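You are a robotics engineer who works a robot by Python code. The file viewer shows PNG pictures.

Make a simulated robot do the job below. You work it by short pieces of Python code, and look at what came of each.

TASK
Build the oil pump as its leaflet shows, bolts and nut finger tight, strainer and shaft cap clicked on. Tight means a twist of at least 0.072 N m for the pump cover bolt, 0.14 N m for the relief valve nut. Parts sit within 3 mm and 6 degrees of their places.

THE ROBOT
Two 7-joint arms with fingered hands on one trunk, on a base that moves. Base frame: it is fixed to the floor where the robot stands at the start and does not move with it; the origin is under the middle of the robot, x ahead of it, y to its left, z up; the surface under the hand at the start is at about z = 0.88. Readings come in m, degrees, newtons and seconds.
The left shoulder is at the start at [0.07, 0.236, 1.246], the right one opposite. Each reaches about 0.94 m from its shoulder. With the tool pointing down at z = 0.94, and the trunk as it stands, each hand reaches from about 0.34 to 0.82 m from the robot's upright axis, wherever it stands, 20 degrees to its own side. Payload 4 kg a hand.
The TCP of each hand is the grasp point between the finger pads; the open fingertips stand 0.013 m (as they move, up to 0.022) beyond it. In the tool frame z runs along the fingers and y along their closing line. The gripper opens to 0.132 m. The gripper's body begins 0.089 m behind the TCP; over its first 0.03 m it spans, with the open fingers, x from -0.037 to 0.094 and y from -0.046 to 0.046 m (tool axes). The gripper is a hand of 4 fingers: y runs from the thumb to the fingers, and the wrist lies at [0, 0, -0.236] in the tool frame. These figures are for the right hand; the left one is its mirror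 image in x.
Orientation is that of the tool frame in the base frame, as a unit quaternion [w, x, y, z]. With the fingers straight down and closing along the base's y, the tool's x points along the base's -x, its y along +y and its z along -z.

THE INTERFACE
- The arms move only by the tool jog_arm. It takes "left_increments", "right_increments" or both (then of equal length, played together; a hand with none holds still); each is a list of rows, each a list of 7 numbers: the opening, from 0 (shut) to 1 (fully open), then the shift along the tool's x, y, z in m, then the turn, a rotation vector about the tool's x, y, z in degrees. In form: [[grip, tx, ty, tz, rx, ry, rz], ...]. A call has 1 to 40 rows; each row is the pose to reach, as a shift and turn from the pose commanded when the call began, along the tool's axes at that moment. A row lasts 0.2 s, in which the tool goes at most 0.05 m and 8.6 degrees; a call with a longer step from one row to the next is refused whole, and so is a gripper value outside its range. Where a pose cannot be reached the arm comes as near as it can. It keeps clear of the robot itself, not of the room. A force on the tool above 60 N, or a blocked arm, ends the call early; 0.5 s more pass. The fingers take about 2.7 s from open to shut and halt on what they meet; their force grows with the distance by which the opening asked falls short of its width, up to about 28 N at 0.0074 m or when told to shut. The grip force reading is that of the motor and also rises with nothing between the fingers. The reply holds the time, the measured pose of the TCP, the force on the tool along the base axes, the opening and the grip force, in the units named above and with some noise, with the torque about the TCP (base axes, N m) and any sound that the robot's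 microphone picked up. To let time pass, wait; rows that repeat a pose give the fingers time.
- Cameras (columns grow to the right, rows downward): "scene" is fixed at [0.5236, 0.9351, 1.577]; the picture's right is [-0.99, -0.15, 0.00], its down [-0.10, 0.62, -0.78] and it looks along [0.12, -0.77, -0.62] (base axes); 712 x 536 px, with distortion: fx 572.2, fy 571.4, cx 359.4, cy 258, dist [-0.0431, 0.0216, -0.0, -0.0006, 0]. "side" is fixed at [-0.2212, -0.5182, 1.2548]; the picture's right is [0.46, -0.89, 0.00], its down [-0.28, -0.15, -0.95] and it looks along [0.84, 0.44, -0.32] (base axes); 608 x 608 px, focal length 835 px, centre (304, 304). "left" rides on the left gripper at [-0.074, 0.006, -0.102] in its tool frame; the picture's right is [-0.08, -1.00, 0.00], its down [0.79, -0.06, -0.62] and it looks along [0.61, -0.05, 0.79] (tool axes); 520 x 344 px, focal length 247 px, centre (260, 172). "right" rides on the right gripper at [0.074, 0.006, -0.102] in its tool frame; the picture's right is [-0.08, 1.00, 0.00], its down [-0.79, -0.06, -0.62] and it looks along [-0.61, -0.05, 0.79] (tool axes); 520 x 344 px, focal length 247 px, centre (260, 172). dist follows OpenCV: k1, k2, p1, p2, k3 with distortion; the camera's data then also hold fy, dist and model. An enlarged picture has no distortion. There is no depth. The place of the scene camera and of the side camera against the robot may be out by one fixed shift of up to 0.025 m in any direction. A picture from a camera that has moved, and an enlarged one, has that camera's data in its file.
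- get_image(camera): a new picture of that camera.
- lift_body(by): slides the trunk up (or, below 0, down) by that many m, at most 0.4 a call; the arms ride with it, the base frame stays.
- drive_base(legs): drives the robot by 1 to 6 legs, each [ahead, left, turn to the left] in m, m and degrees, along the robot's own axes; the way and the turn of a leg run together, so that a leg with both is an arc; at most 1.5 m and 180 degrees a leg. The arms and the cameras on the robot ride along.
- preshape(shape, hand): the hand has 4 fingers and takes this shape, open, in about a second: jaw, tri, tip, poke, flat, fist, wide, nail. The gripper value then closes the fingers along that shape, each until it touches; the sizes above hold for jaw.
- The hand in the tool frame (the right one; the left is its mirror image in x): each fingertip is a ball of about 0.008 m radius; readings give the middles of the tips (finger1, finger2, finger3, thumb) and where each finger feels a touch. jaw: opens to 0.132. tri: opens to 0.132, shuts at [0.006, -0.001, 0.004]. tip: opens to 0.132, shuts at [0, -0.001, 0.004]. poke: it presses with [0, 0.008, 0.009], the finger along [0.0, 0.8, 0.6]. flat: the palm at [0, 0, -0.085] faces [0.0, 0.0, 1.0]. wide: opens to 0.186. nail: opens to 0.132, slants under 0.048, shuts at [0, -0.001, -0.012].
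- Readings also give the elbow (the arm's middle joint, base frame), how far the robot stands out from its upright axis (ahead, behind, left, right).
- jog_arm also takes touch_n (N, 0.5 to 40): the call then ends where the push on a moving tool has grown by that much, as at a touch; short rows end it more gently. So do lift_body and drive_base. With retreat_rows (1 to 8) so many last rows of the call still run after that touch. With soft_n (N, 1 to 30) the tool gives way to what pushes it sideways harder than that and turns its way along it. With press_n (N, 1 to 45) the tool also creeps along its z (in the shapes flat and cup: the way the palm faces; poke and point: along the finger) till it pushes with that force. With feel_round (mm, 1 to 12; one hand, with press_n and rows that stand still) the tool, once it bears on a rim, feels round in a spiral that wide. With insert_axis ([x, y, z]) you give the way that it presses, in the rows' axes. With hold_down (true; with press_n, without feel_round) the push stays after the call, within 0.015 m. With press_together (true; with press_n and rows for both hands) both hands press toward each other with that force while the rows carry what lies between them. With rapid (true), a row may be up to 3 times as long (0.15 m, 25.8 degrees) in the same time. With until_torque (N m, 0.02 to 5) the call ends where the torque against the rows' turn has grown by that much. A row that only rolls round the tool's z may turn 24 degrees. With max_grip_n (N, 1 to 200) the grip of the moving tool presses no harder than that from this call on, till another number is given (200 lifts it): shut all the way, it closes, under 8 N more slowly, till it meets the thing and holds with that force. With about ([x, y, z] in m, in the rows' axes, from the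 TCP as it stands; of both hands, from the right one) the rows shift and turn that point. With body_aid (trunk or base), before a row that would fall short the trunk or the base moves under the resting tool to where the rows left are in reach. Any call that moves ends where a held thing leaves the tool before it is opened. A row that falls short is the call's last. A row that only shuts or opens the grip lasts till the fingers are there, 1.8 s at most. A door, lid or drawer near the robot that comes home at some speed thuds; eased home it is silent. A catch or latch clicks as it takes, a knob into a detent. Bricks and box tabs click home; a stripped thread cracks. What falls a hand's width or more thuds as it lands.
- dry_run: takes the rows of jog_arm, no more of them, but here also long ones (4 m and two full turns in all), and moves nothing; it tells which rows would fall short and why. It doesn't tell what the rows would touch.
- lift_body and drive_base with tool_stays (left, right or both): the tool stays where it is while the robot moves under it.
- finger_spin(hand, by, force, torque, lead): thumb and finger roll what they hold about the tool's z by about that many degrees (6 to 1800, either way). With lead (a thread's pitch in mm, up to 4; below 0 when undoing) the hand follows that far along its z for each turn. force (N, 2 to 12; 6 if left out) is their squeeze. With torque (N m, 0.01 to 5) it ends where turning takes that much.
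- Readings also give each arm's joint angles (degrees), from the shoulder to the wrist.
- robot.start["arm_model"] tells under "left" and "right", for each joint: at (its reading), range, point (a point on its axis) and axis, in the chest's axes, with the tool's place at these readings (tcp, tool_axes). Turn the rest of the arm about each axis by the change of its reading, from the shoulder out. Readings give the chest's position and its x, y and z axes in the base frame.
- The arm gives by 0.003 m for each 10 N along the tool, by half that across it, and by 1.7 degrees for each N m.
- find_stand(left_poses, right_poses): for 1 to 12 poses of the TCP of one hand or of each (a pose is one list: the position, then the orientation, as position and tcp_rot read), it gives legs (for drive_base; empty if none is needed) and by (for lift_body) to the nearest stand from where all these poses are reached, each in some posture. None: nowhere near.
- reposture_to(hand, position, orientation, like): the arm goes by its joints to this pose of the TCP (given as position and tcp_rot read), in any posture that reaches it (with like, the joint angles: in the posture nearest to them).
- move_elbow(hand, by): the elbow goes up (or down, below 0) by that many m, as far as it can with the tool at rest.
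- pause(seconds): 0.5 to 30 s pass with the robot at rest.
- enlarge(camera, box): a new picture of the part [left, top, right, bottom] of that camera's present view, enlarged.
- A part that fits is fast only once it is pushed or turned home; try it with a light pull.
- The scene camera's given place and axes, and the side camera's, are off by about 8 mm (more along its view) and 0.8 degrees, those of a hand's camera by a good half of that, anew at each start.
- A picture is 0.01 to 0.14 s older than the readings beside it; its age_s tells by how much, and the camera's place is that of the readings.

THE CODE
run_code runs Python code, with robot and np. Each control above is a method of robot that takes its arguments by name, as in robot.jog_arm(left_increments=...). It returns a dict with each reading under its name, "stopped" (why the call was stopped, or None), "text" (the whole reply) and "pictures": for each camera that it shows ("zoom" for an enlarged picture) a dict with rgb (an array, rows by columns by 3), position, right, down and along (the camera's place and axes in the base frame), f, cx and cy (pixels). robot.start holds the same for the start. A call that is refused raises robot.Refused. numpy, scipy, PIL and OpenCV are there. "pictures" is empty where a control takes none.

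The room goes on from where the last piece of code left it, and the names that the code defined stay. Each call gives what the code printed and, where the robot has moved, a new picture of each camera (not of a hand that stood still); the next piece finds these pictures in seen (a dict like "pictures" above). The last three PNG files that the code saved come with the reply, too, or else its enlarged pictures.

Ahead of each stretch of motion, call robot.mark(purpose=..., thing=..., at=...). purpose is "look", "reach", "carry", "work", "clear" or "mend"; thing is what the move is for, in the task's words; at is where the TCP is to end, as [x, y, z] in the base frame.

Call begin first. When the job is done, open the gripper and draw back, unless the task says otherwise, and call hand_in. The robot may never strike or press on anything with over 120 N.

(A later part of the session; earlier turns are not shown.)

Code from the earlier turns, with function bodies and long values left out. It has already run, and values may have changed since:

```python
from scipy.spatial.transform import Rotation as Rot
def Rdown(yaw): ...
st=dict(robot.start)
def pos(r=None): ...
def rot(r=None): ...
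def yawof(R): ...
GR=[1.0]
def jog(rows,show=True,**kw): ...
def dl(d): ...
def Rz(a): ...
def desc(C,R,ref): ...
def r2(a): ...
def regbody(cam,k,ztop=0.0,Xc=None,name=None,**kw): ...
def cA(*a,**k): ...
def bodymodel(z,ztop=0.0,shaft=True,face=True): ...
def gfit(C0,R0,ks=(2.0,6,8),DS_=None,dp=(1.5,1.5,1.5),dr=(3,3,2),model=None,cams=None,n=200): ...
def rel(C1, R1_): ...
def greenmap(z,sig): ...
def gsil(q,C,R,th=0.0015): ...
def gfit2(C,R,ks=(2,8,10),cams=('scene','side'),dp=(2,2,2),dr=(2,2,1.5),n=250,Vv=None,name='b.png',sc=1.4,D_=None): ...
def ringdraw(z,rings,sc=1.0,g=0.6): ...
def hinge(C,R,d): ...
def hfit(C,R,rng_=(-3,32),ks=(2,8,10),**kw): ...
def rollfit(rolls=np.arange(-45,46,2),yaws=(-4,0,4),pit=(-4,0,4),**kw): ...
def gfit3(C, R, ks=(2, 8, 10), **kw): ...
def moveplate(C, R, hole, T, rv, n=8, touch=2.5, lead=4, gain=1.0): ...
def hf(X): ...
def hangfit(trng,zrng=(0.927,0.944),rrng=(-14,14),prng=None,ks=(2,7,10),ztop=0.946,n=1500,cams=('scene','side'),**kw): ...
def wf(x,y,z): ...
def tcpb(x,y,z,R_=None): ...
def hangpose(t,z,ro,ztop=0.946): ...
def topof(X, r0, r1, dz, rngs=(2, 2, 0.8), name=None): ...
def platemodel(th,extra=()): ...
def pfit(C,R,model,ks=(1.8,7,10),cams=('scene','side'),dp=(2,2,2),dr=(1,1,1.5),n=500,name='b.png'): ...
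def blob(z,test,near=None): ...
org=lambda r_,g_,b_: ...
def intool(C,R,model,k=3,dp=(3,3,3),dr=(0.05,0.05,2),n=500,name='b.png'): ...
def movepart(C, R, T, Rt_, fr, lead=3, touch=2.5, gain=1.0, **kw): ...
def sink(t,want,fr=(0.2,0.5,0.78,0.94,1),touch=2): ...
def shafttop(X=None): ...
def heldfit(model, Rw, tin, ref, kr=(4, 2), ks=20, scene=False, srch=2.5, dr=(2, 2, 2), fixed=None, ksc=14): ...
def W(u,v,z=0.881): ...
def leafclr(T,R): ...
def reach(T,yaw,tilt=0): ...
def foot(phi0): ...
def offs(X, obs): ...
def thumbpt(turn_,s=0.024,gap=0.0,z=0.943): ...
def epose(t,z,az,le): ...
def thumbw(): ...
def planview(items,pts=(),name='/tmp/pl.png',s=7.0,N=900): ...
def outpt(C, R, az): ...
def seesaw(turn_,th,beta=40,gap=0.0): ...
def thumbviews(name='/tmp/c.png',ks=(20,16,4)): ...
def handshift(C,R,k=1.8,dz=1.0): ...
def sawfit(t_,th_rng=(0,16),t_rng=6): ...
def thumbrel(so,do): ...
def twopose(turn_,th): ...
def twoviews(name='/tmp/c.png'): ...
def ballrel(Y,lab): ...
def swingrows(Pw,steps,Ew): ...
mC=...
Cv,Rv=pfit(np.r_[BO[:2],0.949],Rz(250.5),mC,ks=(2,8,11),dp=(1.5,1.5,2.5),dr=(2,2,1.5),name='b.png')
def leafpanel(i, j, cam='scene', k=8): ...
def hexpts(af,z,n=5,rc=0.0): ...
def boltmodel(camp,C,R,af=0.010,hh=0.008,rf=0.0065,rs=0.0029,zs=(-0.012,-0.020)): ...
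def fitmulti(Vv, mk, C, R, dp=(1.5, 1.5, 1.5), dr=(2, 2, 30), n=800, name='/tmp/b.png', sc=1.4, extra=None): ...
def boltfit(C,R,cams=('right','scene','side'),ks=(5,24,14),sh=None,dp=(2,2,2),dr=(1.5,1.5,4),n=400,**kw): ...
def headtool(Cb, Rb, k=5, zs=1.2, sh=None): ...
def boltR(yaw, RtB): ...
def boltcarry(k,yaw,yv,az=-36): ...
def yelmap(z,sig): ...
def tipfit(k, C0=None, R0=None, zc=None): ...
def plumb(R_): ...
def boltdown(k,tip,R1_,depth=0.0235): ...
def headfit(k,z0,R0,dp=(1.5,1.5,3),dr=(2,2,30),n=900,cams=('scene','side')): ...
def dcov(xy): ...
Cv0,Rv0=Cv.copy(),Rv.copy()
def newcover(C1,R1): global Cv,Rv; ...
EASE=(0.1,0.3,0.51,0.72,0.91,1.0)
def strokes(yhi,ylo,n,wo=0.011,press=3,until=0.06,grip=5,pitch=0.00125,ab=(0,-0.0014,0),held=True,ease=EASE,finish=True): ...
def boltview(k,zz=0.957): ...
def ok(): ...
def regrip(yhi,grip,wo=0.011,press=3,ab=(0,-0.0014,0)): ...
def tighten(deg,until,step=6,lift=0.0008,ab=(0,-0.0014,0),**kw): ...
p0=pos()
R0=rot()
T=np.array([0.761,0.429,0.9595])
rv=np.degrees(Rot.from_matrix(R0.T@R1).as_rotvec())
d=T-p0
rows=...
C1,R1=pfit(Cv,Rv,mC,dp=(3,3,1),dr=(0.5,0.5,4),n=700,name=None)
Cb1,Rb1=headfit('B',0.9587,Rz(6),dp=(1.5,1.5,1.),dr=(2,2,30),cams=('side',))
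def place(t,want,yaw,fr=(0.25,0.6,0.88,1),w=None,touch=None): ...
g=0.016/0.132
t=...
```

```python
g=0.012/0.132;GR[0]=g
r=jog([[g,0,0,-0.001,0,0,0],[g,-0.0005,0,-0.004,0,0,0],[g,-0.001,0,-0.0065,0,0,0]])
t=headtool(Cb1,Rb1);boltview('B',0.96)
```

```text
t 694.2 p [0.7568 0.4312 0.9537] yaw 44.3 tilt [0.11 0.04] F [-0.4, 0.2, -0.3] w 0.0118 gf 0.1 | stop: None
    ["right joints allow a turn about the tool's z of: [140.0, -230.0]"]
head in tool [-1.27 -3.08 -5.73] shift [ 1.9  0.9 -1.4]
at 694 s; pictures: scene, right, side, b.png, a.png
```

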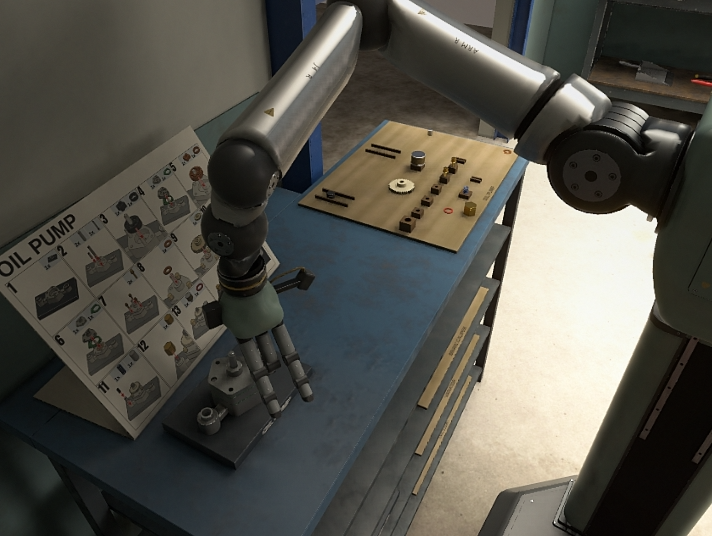

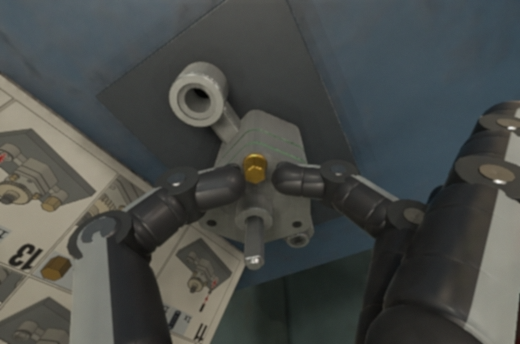

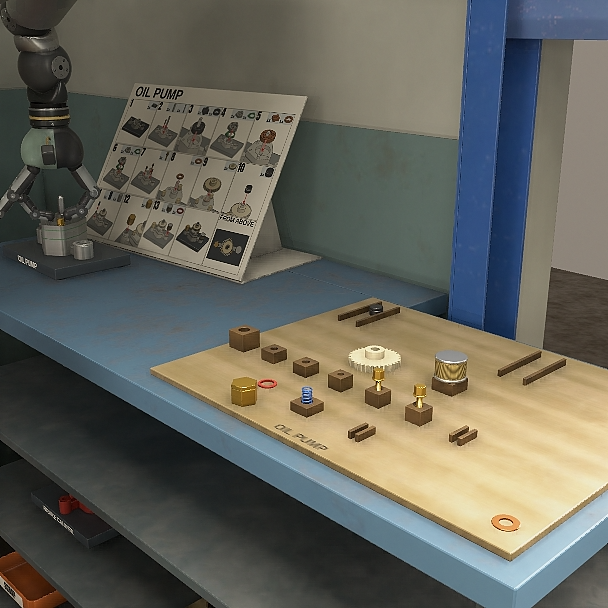

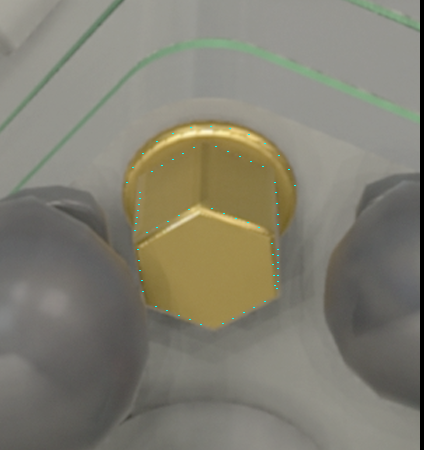

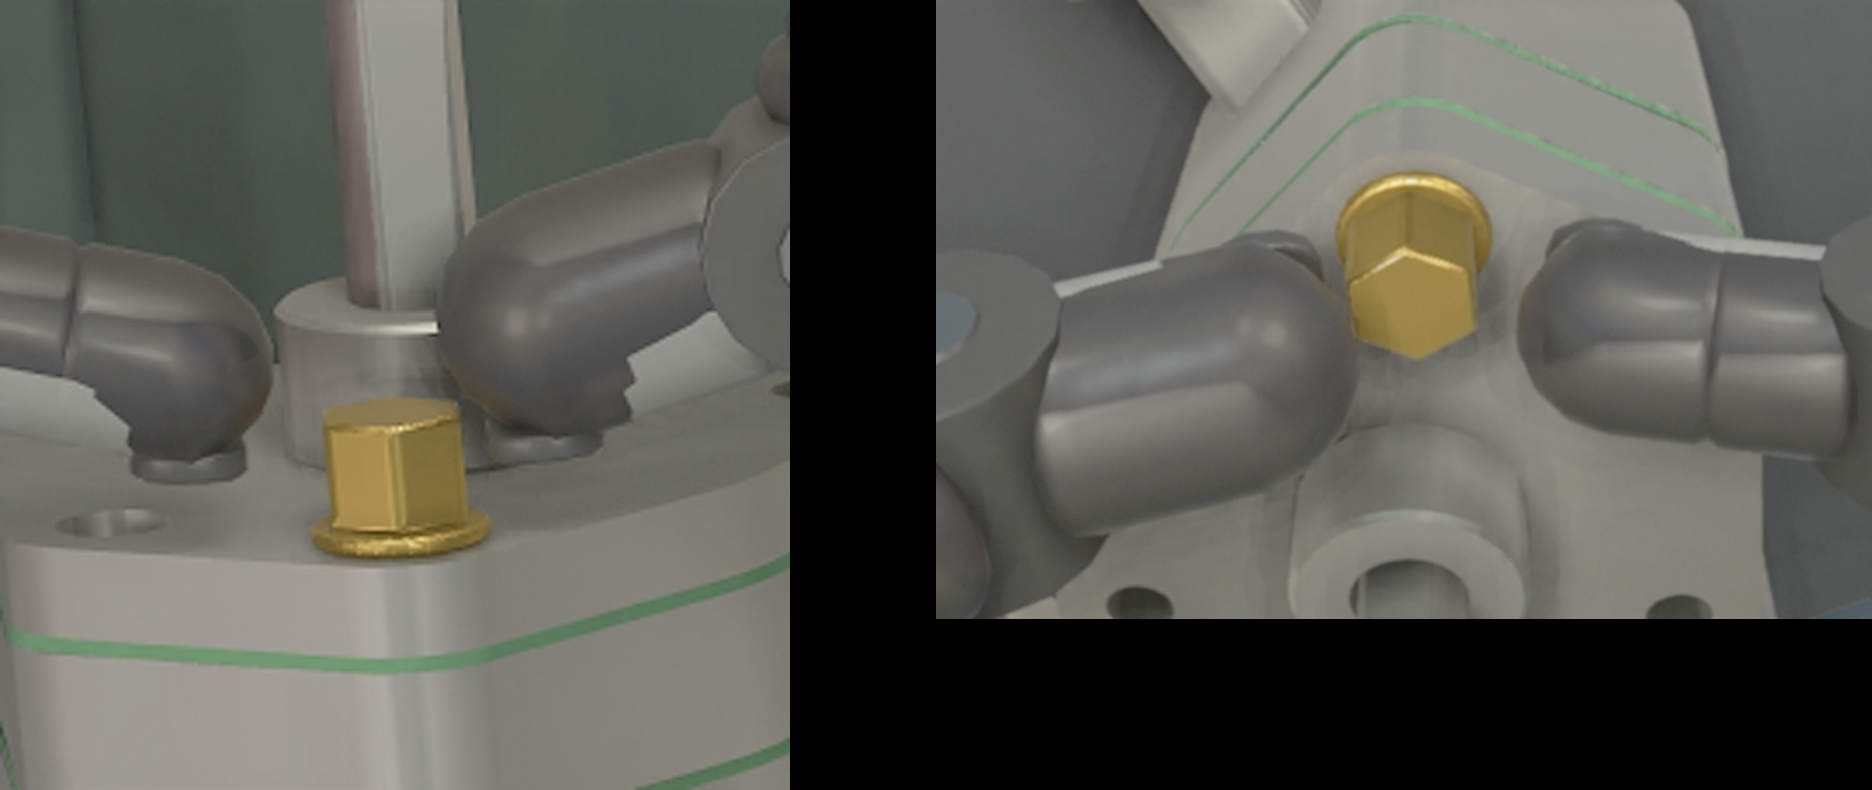

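```python
r=place(t,(0,-1.4,-8.2),44,fr=(0.6,1));t=headtool(Cb1,Rb1)
if abs(t[0])<0.0018 and abs(t[1]+0.0014)<0.002 and abs(t[2]+0.0082)<0.0013:
    r=jog([[0,0,0,0,0,0,0]],press_n=2,max_grip_n=7)
    print(st['right_ft_torque'],st['right_fingertips'])
boltview('B',0.96)
```

```text
t 695.1 p [0.7602 0.4306 0.9512] yaw 43.9 tilt [-0.15  0.06] F [0.5, -0.3, -0.3] w 0.0118 gf 0.1 | stop: None
    ["right joints allow a turn about the tool's z of: [140.0, -230.0]"]
head in tool [-0.   -0.1  -7.88] shift [ 1.5  0.2 -1. ]
t 697.0 p [0.7589 0.4305 0.9504] yaw 43.8 tilt [0. 0.] F [-1.8, 2.0, 2.0] w 0.0046 gf 7.1 | stop: None
    ['right_touch: [-, [-0.0001, 0.0046, -0.0023], -, [0.0006, -0.004, -0.0055]]', "right joints allow a turn about the tool's z of: [140.0, -230.0]"]
[-0.02, -0.01, 0.0] [[0.0232, 0.0864, -0.0003], [0.0, 0.0102, -0.0103], [-0.0229, 0.0831, 0.001], [0.0002, -0.0117, -0.0127]]
at 697 s; pictures: scene, right, side, b.png, a.png
```

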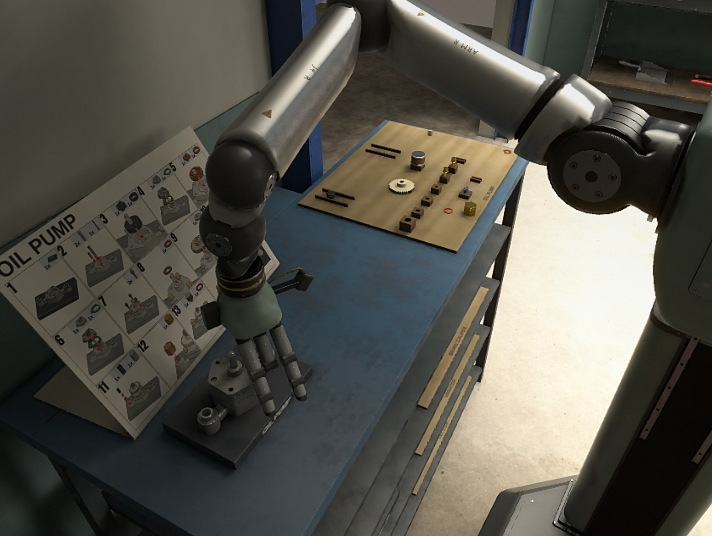

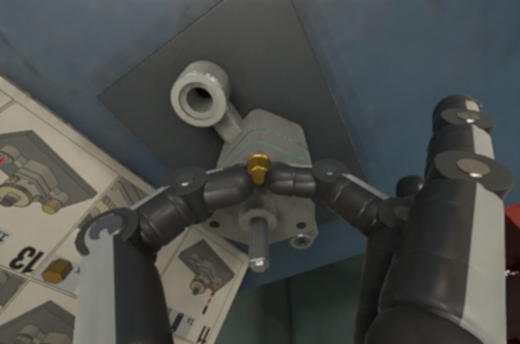

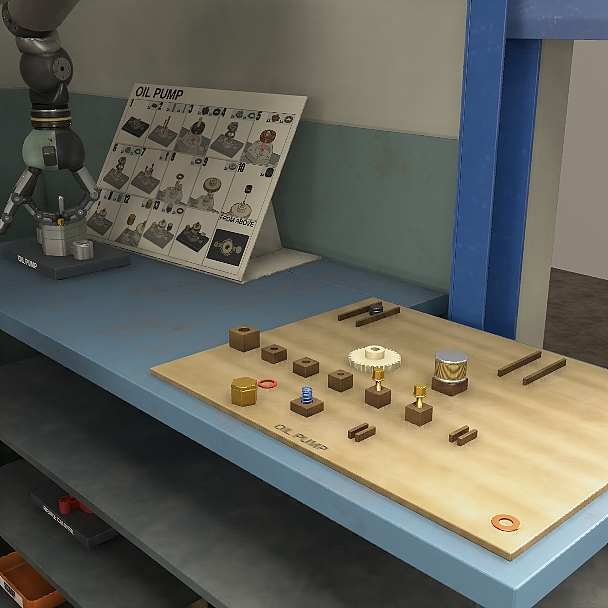

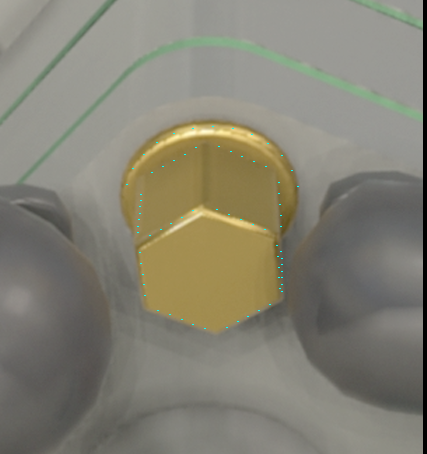

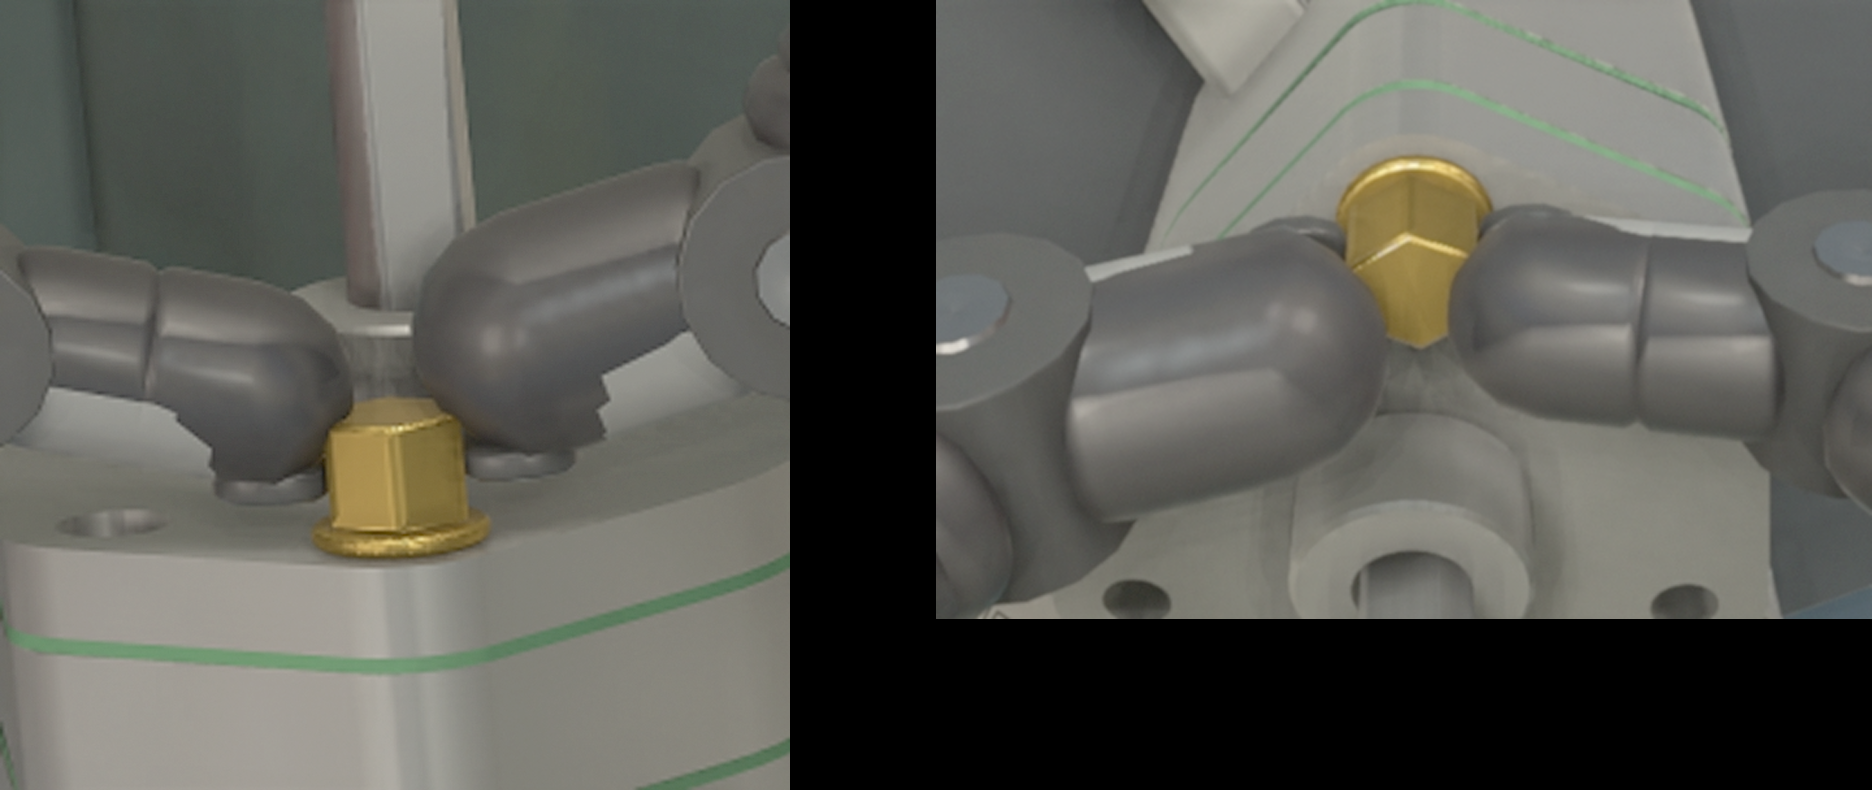

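```python
robot.mark(purpose='work',thing='pump cover bolt',at=[0.759,0.430,0.950])
rows=[[0,0,0,0,0,0,float(a)] for a in (0,2,6,10,14,18,22,26)]
r=jog(rows,press_n=3,until_torque=0.10,max_grip_n=11,about=[0,-0.0005,0]);print(st['right_ft_torque'],st['right_fingertips'])
boltview('B',0.96)
```

```text
t 699.0 p [0.7591 0.4302 0.9502] yaw 17.9 tilt [0.23 0.04] F [-2.2, 1.3, 1.4] w 0.0038 gf 11.0 | stop: None
    ['right_touch: [-, [0.0001, 0.0044, -0.0028], -, [0.0006, -0.005, -0.0039]]', "right joints allow a turn about the tool's z of: [110.0, -250.0]"]
[0.01, -0.01, 0.0] [[0.0233, 0.0771, 0.0046], [0.0002, 0.0102, -0.0108], [-0.0228, 0.0778, 0.0033], [0.0007, -0.012, -0.0134]]
at 699 s; pictures: scene, right, side, a.png
```

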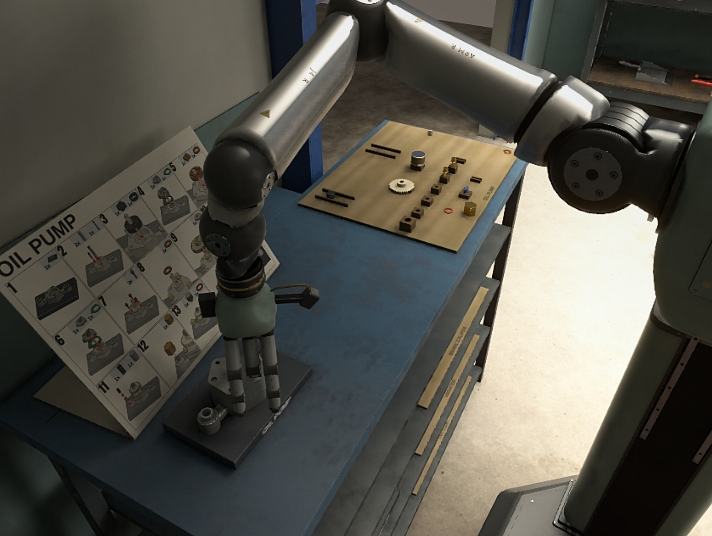

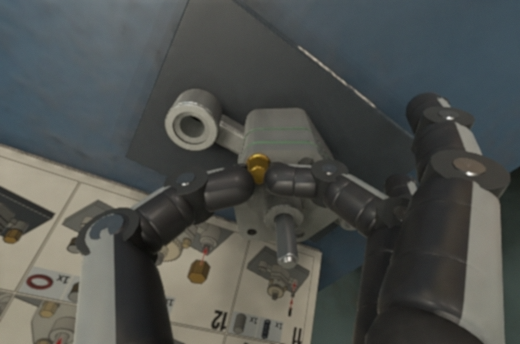

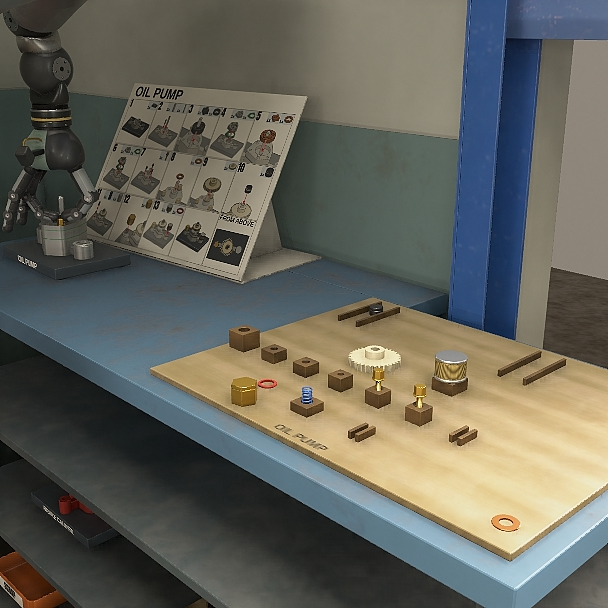

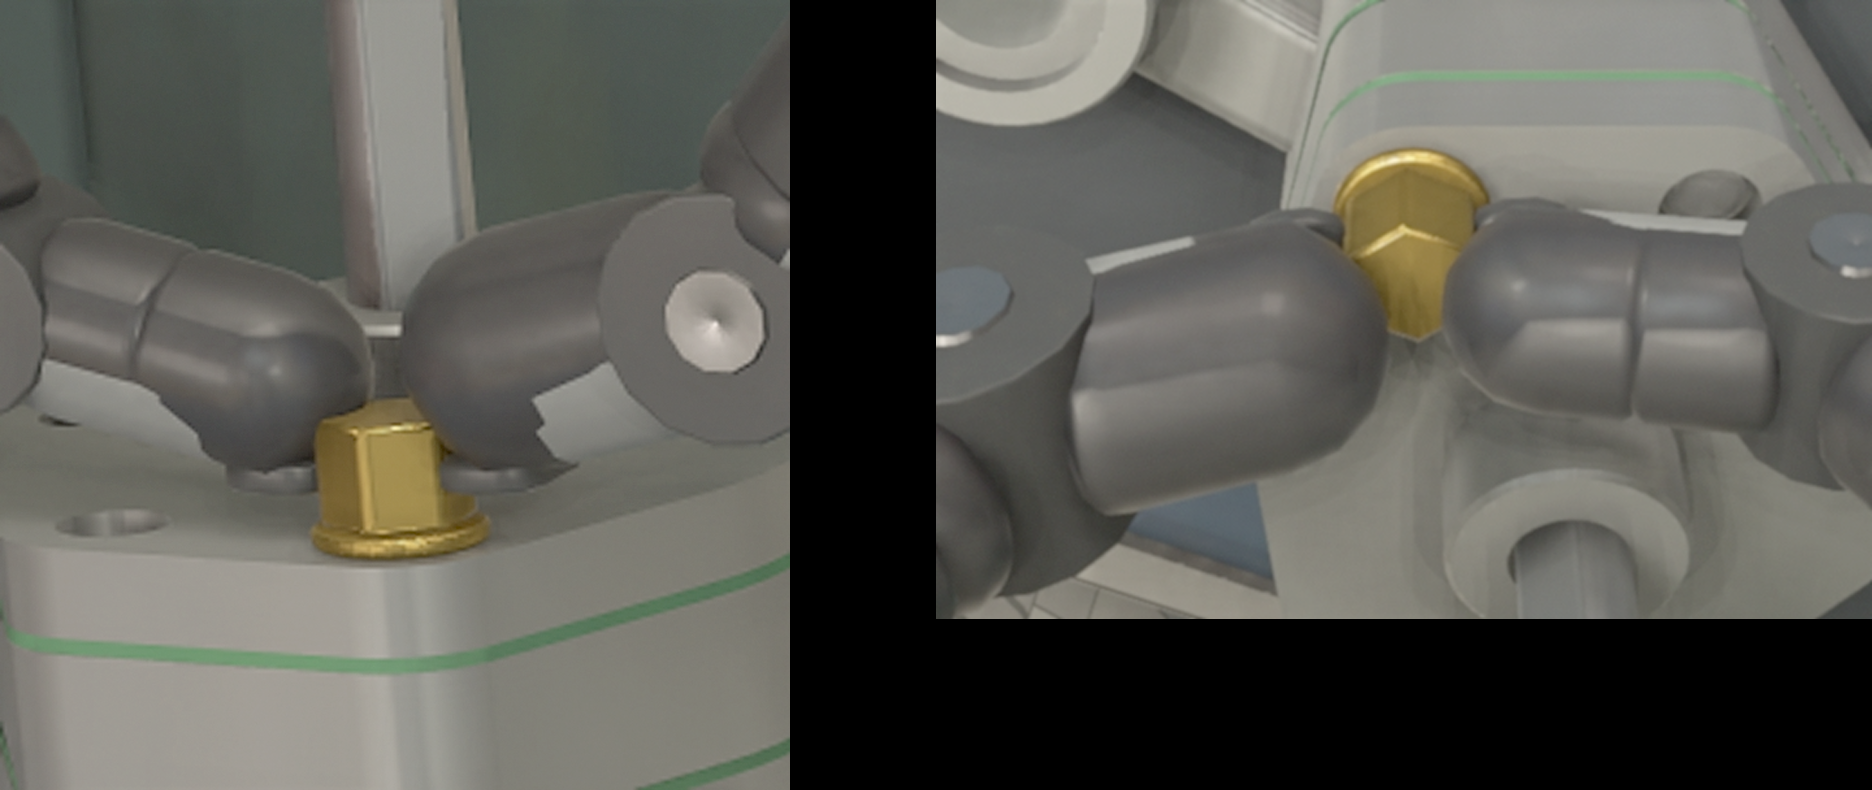

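```python
rows=[[0,0,0,0,0,0,float(a)] for a in (3,8,13,18,23,28,31)]
r=jog(rows,press_n=3,until_torque=0.10,about=[0,-0.0005,0]);print(st['right_ft_torque'],st['right_fingertips'])
boltview('B',0.96)
```

```text
t 700.8 p [0.7595 0.4313 0.9489] yaw -13.2 tilt [-0.15 -0.33] F [-2.3, 1.3, 3.4] w 0.004 gf 11.1 | stop: None
    ['right_touch: [-, [-0.0001, 0.0053, -0.0039], -, [0.0009, -0.0052, -0.0041]]', "right joints allow a turn about the tool's z of: [80.0, -280.0]"]
[-0.01, -0.04, 0.02] [[0.0233, 0.0771, 0.0046], [0.0002, 0.0102, -0.0108], [-0.0228, 0.0778, 0.0033], [0.0007, -0.012, -0.0134]]
at 701 s; pictures: scene, right, side, a.png
```

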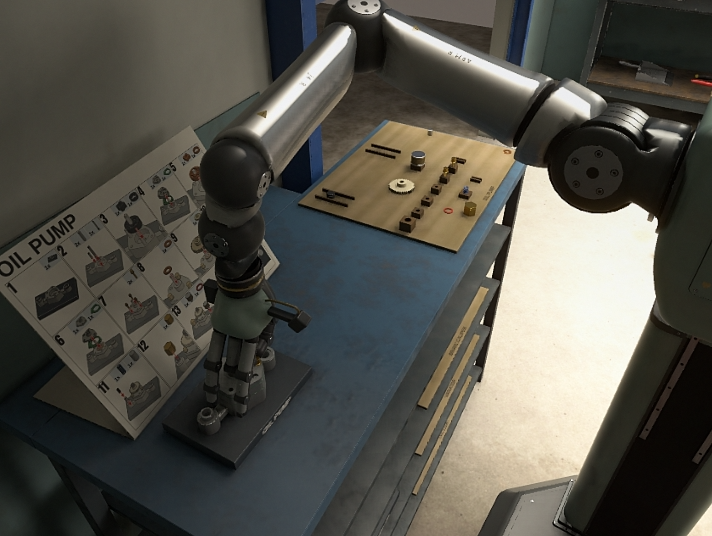

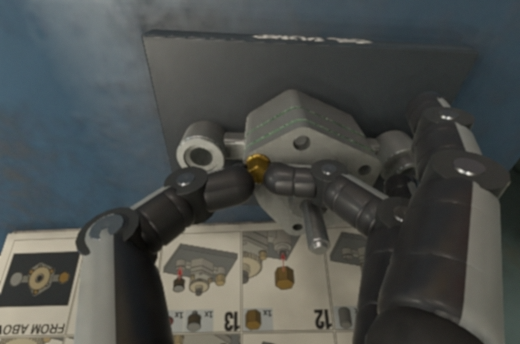

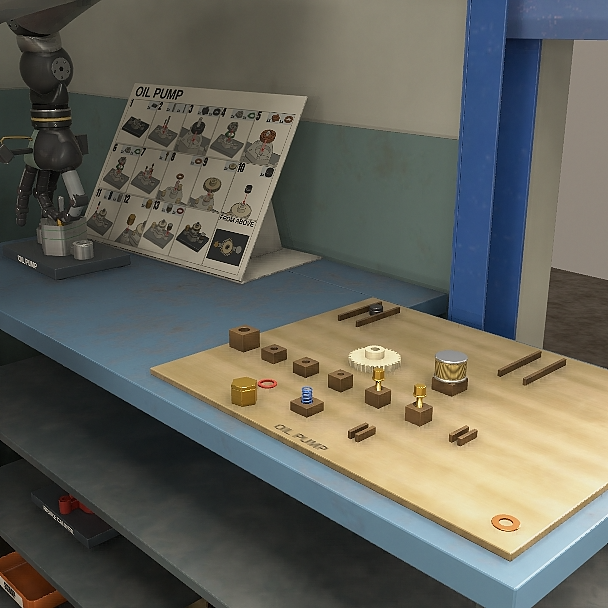

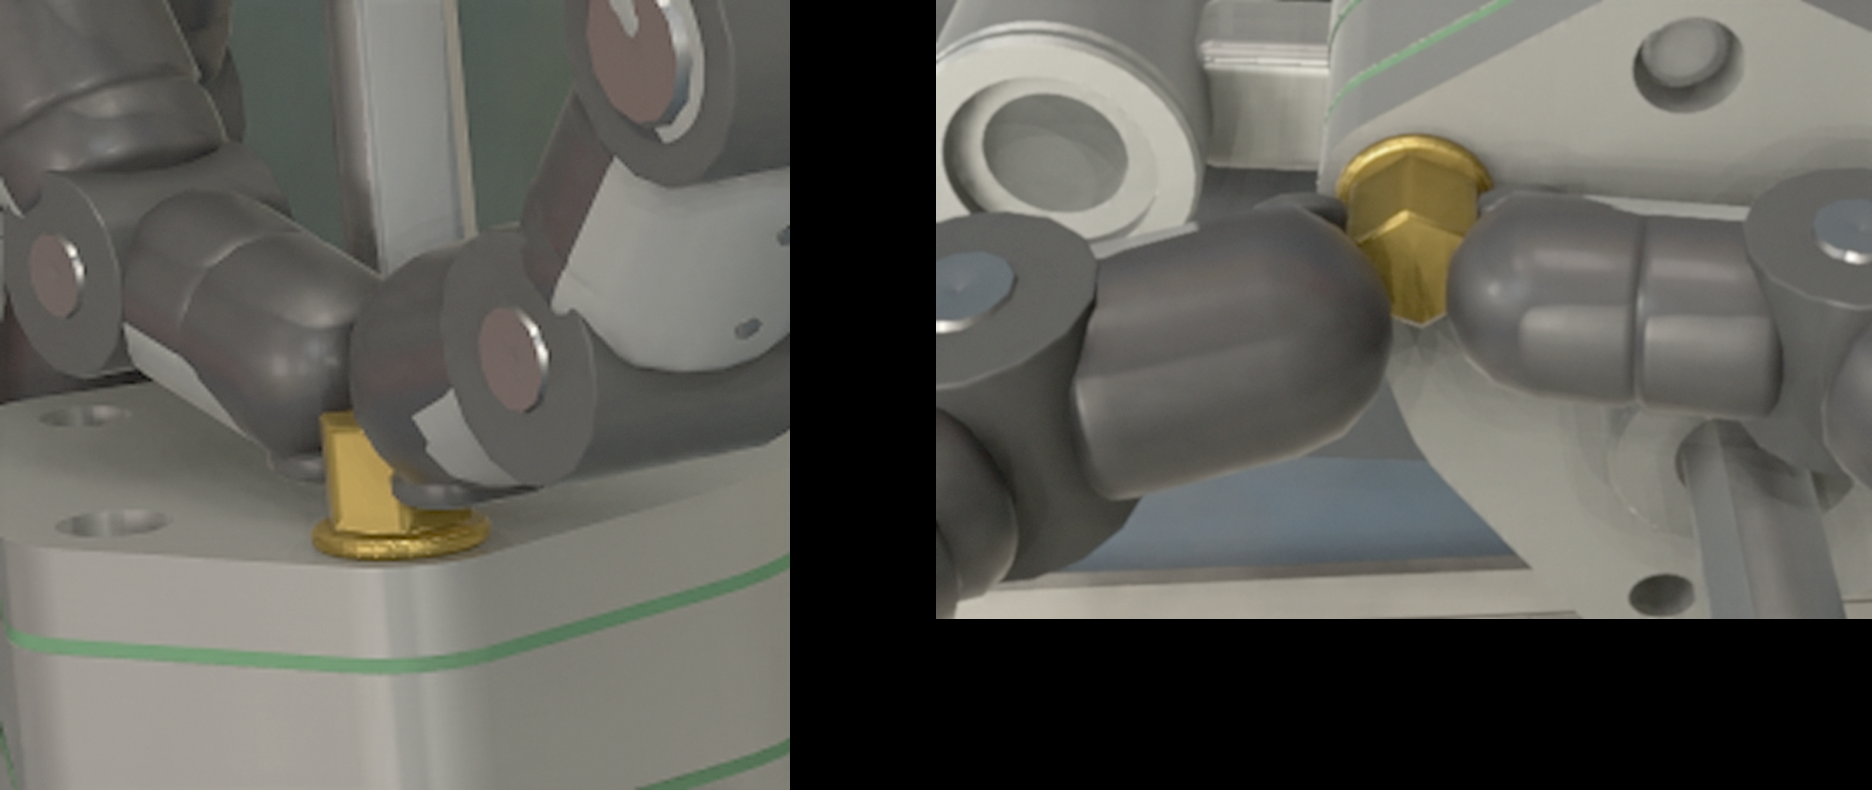

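```python
def backswing(deg,ztarget,wo=0.0125,ab=(0,-0.0008,0)):
    g=wo/0.132;GR[0]=g;dz=(pos()[2]-0.0003*max(0,st['right_ft_force'][2]))-ztarget;fr=EASE if deg>75 else (0.2,0.5,0.8,1) if deg>30 else (0.5,1)
    return jog([[g,0,0,0,0,0,0]]+[[g,0,0,float(dz*min(1,2*f)),0,0,float(-deg*f)] for f in fr],about=list(ab))
def nailgrip(Cb,Rb,want=(0,-1.0,-8.2),grip=7,tol=(1.3,1.5,0.9)):
    t=headtool(Cb,Rb)
    if np.any(np.abs(t*1e3-want)>tol): place(t,want,yawof(rot()),fr=(0.6,1));t=headtool(Cb,Rb)
    if np.any(np.abs(t*1e3-want)>(2,2.2,1.4)): raise RuntimeError('off')
    r=jog([[0,0,0,0,0,0,0]],press_n=2,max_grip_n=grip);tc=st.get('right_touch')
    good=tc is not None and tc[1] is not None and tc[3] is not None and 0.002<st['right_grip_width']<0.0075
    if not good: raise RuntimeError('grip')
    return t
def tturn(deg,until,grip=11,step=5,press=3,ab=(0,-0.0008,0)):
    a=np.r_[0,2,np.arange(2+step,deg-1,step),deg]
    r=jog([[0,0,0,0,0,0,float(v)] for v in a],press_n=press,until_torque=until,max_grip_n=grip,about=list(ab));print('torque',st['right_ft_torque'],'tips',(np.array(st['right_fingertips'])*1e3).round(0).tolist());return r
Cb1=np.r_[Cb1[:2],0.958]
backswing(60,0.9508);Rb1=Rz(yawof(rot())+90)
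nailgrip(Cb1,Rb1)
r=tturn(60,0.10)
boltview('B',0.96)
```

```text
t 703.0 p [0.7598 0.4308 0.9513] yaw 47.3 tilt [-0.12 -0.3 ] F [0.9, 0.0, 0.3] w 0.0125 gf 0.1 | stop: None
    ["right joints allow a turn about the tool's z of: [140.0, -220.0]"]
head in tool [ 0.87  0.49 -7.84] shift [ 2.9  0.2 -1.1]
t 704.7 p [0.7596 0.4298 0.9522] yaw 46.9 tilt [-0.12 -0.3 ] F [-2.3, 2.1, 2.7] w 0.0057 gf 4.8 | stop: None
    ['right_touch: [-, [0.0001, 0.005, -0.0037], -, [-0.0005, -0.0054, -0.0042]]', "right joints allow a turn about the tool's z of: [140.0, -220.0]"]
t 706.8 p [0.761  0.4282 0.9539] yaw 21.9 tilt [-0.07 -0.25] F [0.9, -3.6, 4.5] w 0.0 gf 11.6 | stop: stopped in row 8 (right hand): the held thing left the tool; the commanded pose is now the measured one
    ["right joints allow a turn about the tool's z of: [110.0, -250.0]", 'stopped in row 8 (right hand): the held thing left the tool; the commanded pose is now the measured one']
torque [0.07, 0.03, 0.03] tips [[23.0, 100.0, -11.0], [0.0, 4.0, -12.0], [-23.0, 102.0, -12.0], [0.0, -8.0, -14.0]]
at 707 s; pictures: scene, right, side, b.png, a.png
```

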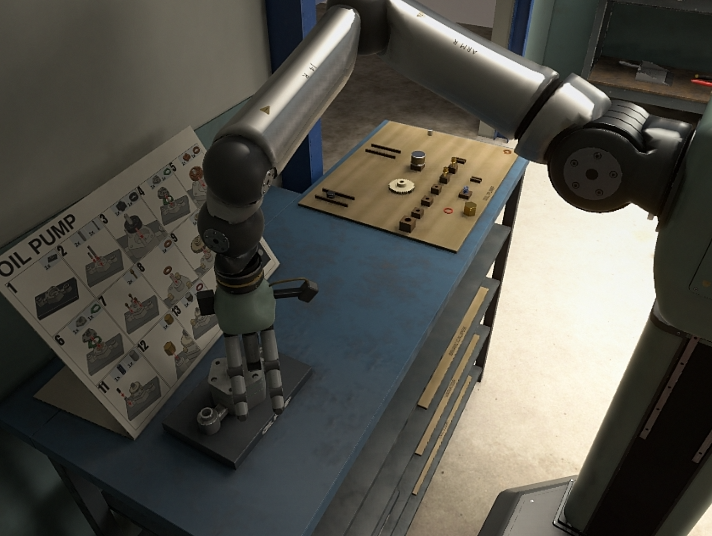

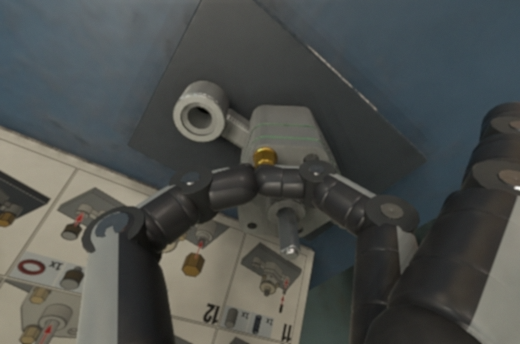

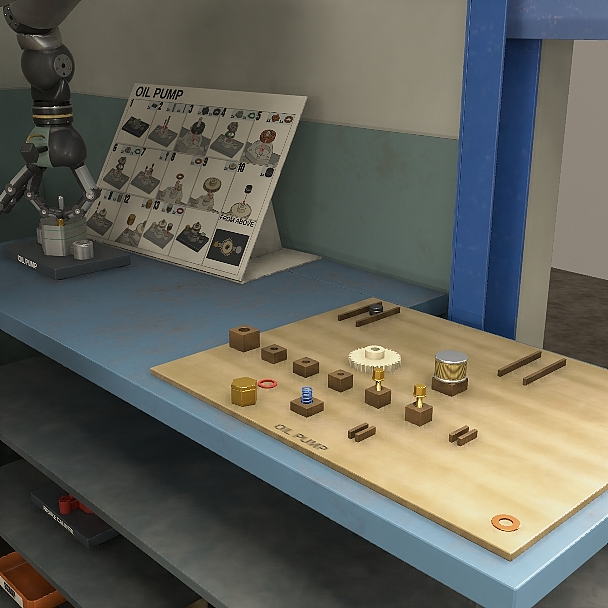

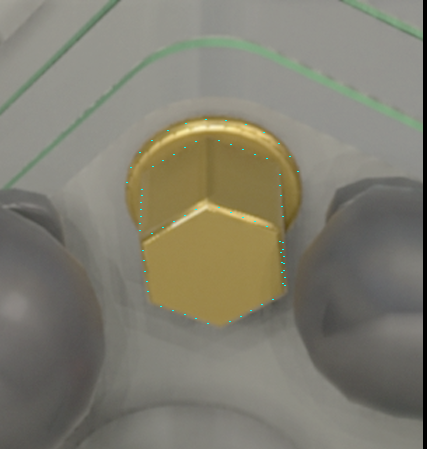

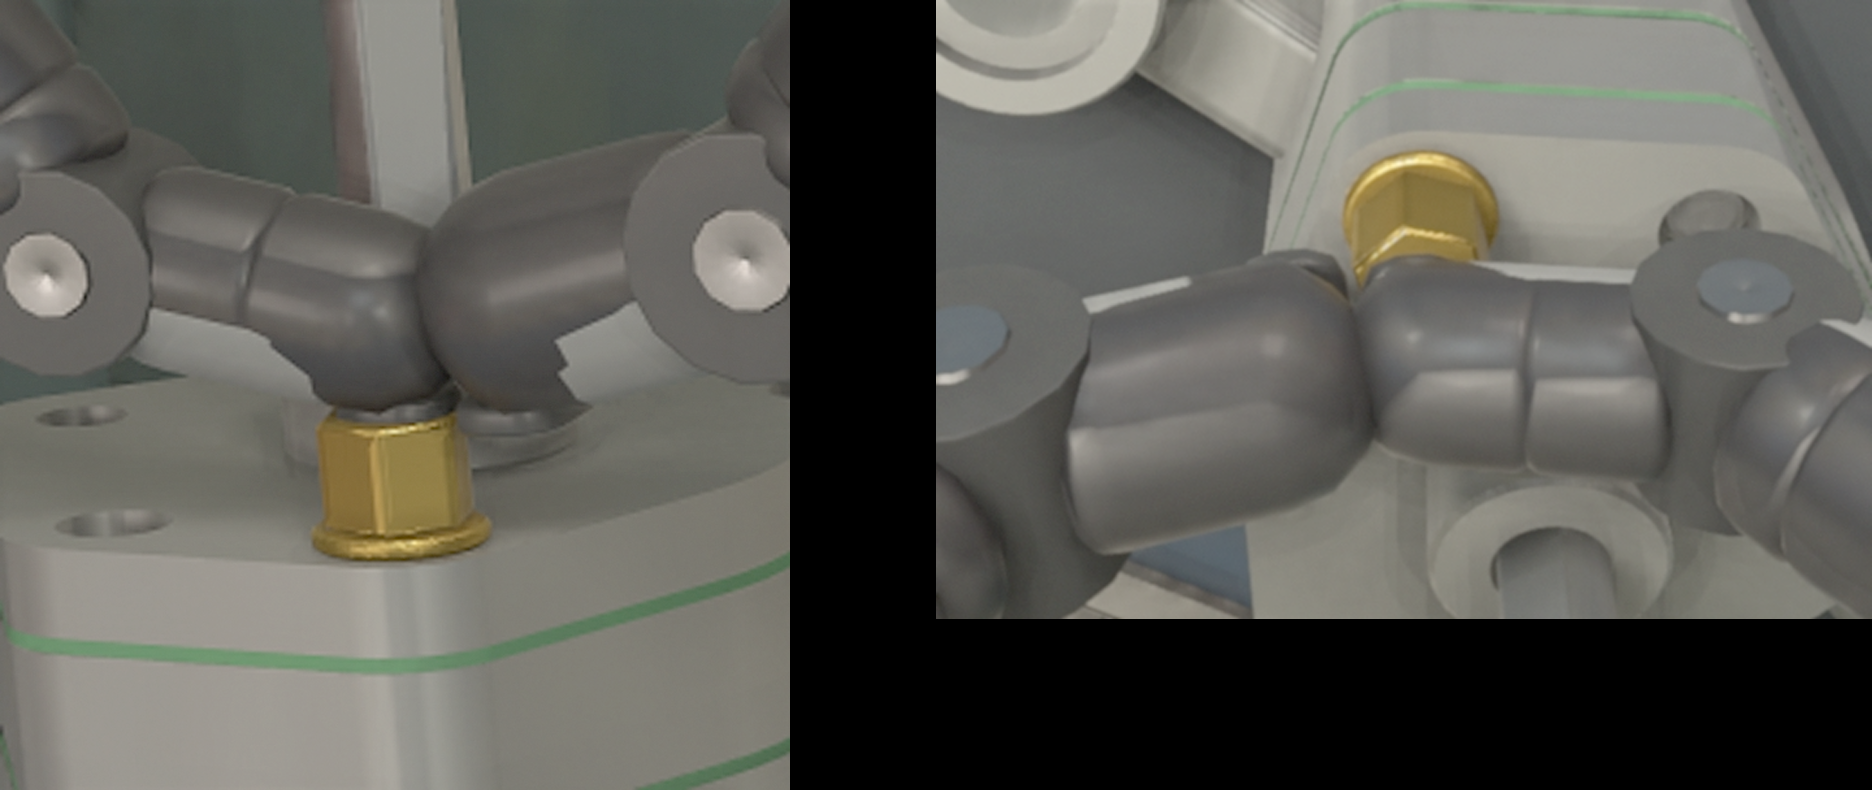

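```python
robot.mark(purpose='mend',thing='pump cover bolt',at=[0.759,0.430,0.950])
g=0.014/0.132;GR[0]=g
p0=pos();R0=rot();R1=Rdown(86);T=np.array([0.7590,0.4302,0.9498]);rv=np.degrees(Rot.from_matrix(R0.T@R1).as_rotvec());d=T-p0
rows=[[g,0,0,0,0,0,0]]+[[g]+dl(np.r_[d[:2]*min(1,i/3),d[2]*np.clip((i-3)/5,0,1)])+[float(v) for v in rv*i/8] for i in range(1,9)]
r=jog(rows)
Rb1=Rz(0.7)
def nailgrip(Cb,Rb,want=(0,-1.5,-9.3),grip=7,tol=(1.3,1.2,0.7),press=2.5):
    t=headtool(Cb,Rb)
    if np.any(np.abs(t*1e3-want)>tol): place(t,want,yawof(rot()),fr=(0.6,1));t=headtool(Cb,Rb)
    if np.any(np.abs(t*1e3-want)>(2,2.2,1.2)): raise RuntimeError('off')
    z0=pos()[2];r=jog([[0,0,0,0,0,0,0]]*2,press_n=press,max_grip_n=grip);tc=st.get('right_touch');print('rose',round((pos()[2]-z0)*1e3,1),'tips',(np.array(st['right_fingertips'])[[1,3]]*1e3).round(1).tolist())
    good=tc is not None and tc[1] is not None and tc[3] is not None and 0.002<st['right_grip_width']<0.0075
    return good
print(nailgrip(Cb1,Rb1))
boltview('B',0.96)
```

```text
t 709.8 p [0.759  0.431  0.9495] yaw 86.2 tilt [0. 0.] F [0.2, 0.0, 0.4] w 0.0144 gf 0.1 | stop: None
    ["right joints allow a turn about the tool's z of: [180.0, -190.0]"]
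head in tool [-0.05 -0.86 -9.04] shift [ 1.9 -0.2 -0.5]
t 711.9 p [0.7608 0.4306 0.9529] yaw 85.8 tilt [0. 0.] F [2.5, 0.3, 2.5] w 0.0002 gf 6.8 | stop: stopped in row 2 (right hand): the held thing left the tool; the commanded pose is now the measured one
    ['left_mean force: [-0.14, -0.24, -0.08]', 'right_mean force: [1.01, -0.28, 6.45]', "right joints allow a turn about the tool's z of: [180.0, -190.0]", 'stopped in row 2 (right hand): the held thing left the tool; the commanded pose is now the measured one']
rose 3.4 tips [[0.3, 2.6, -13.0], [0.6, -10.2, -14.4]]
False
at 712 s; pictures: scene, right, side, b.png, a.png
```

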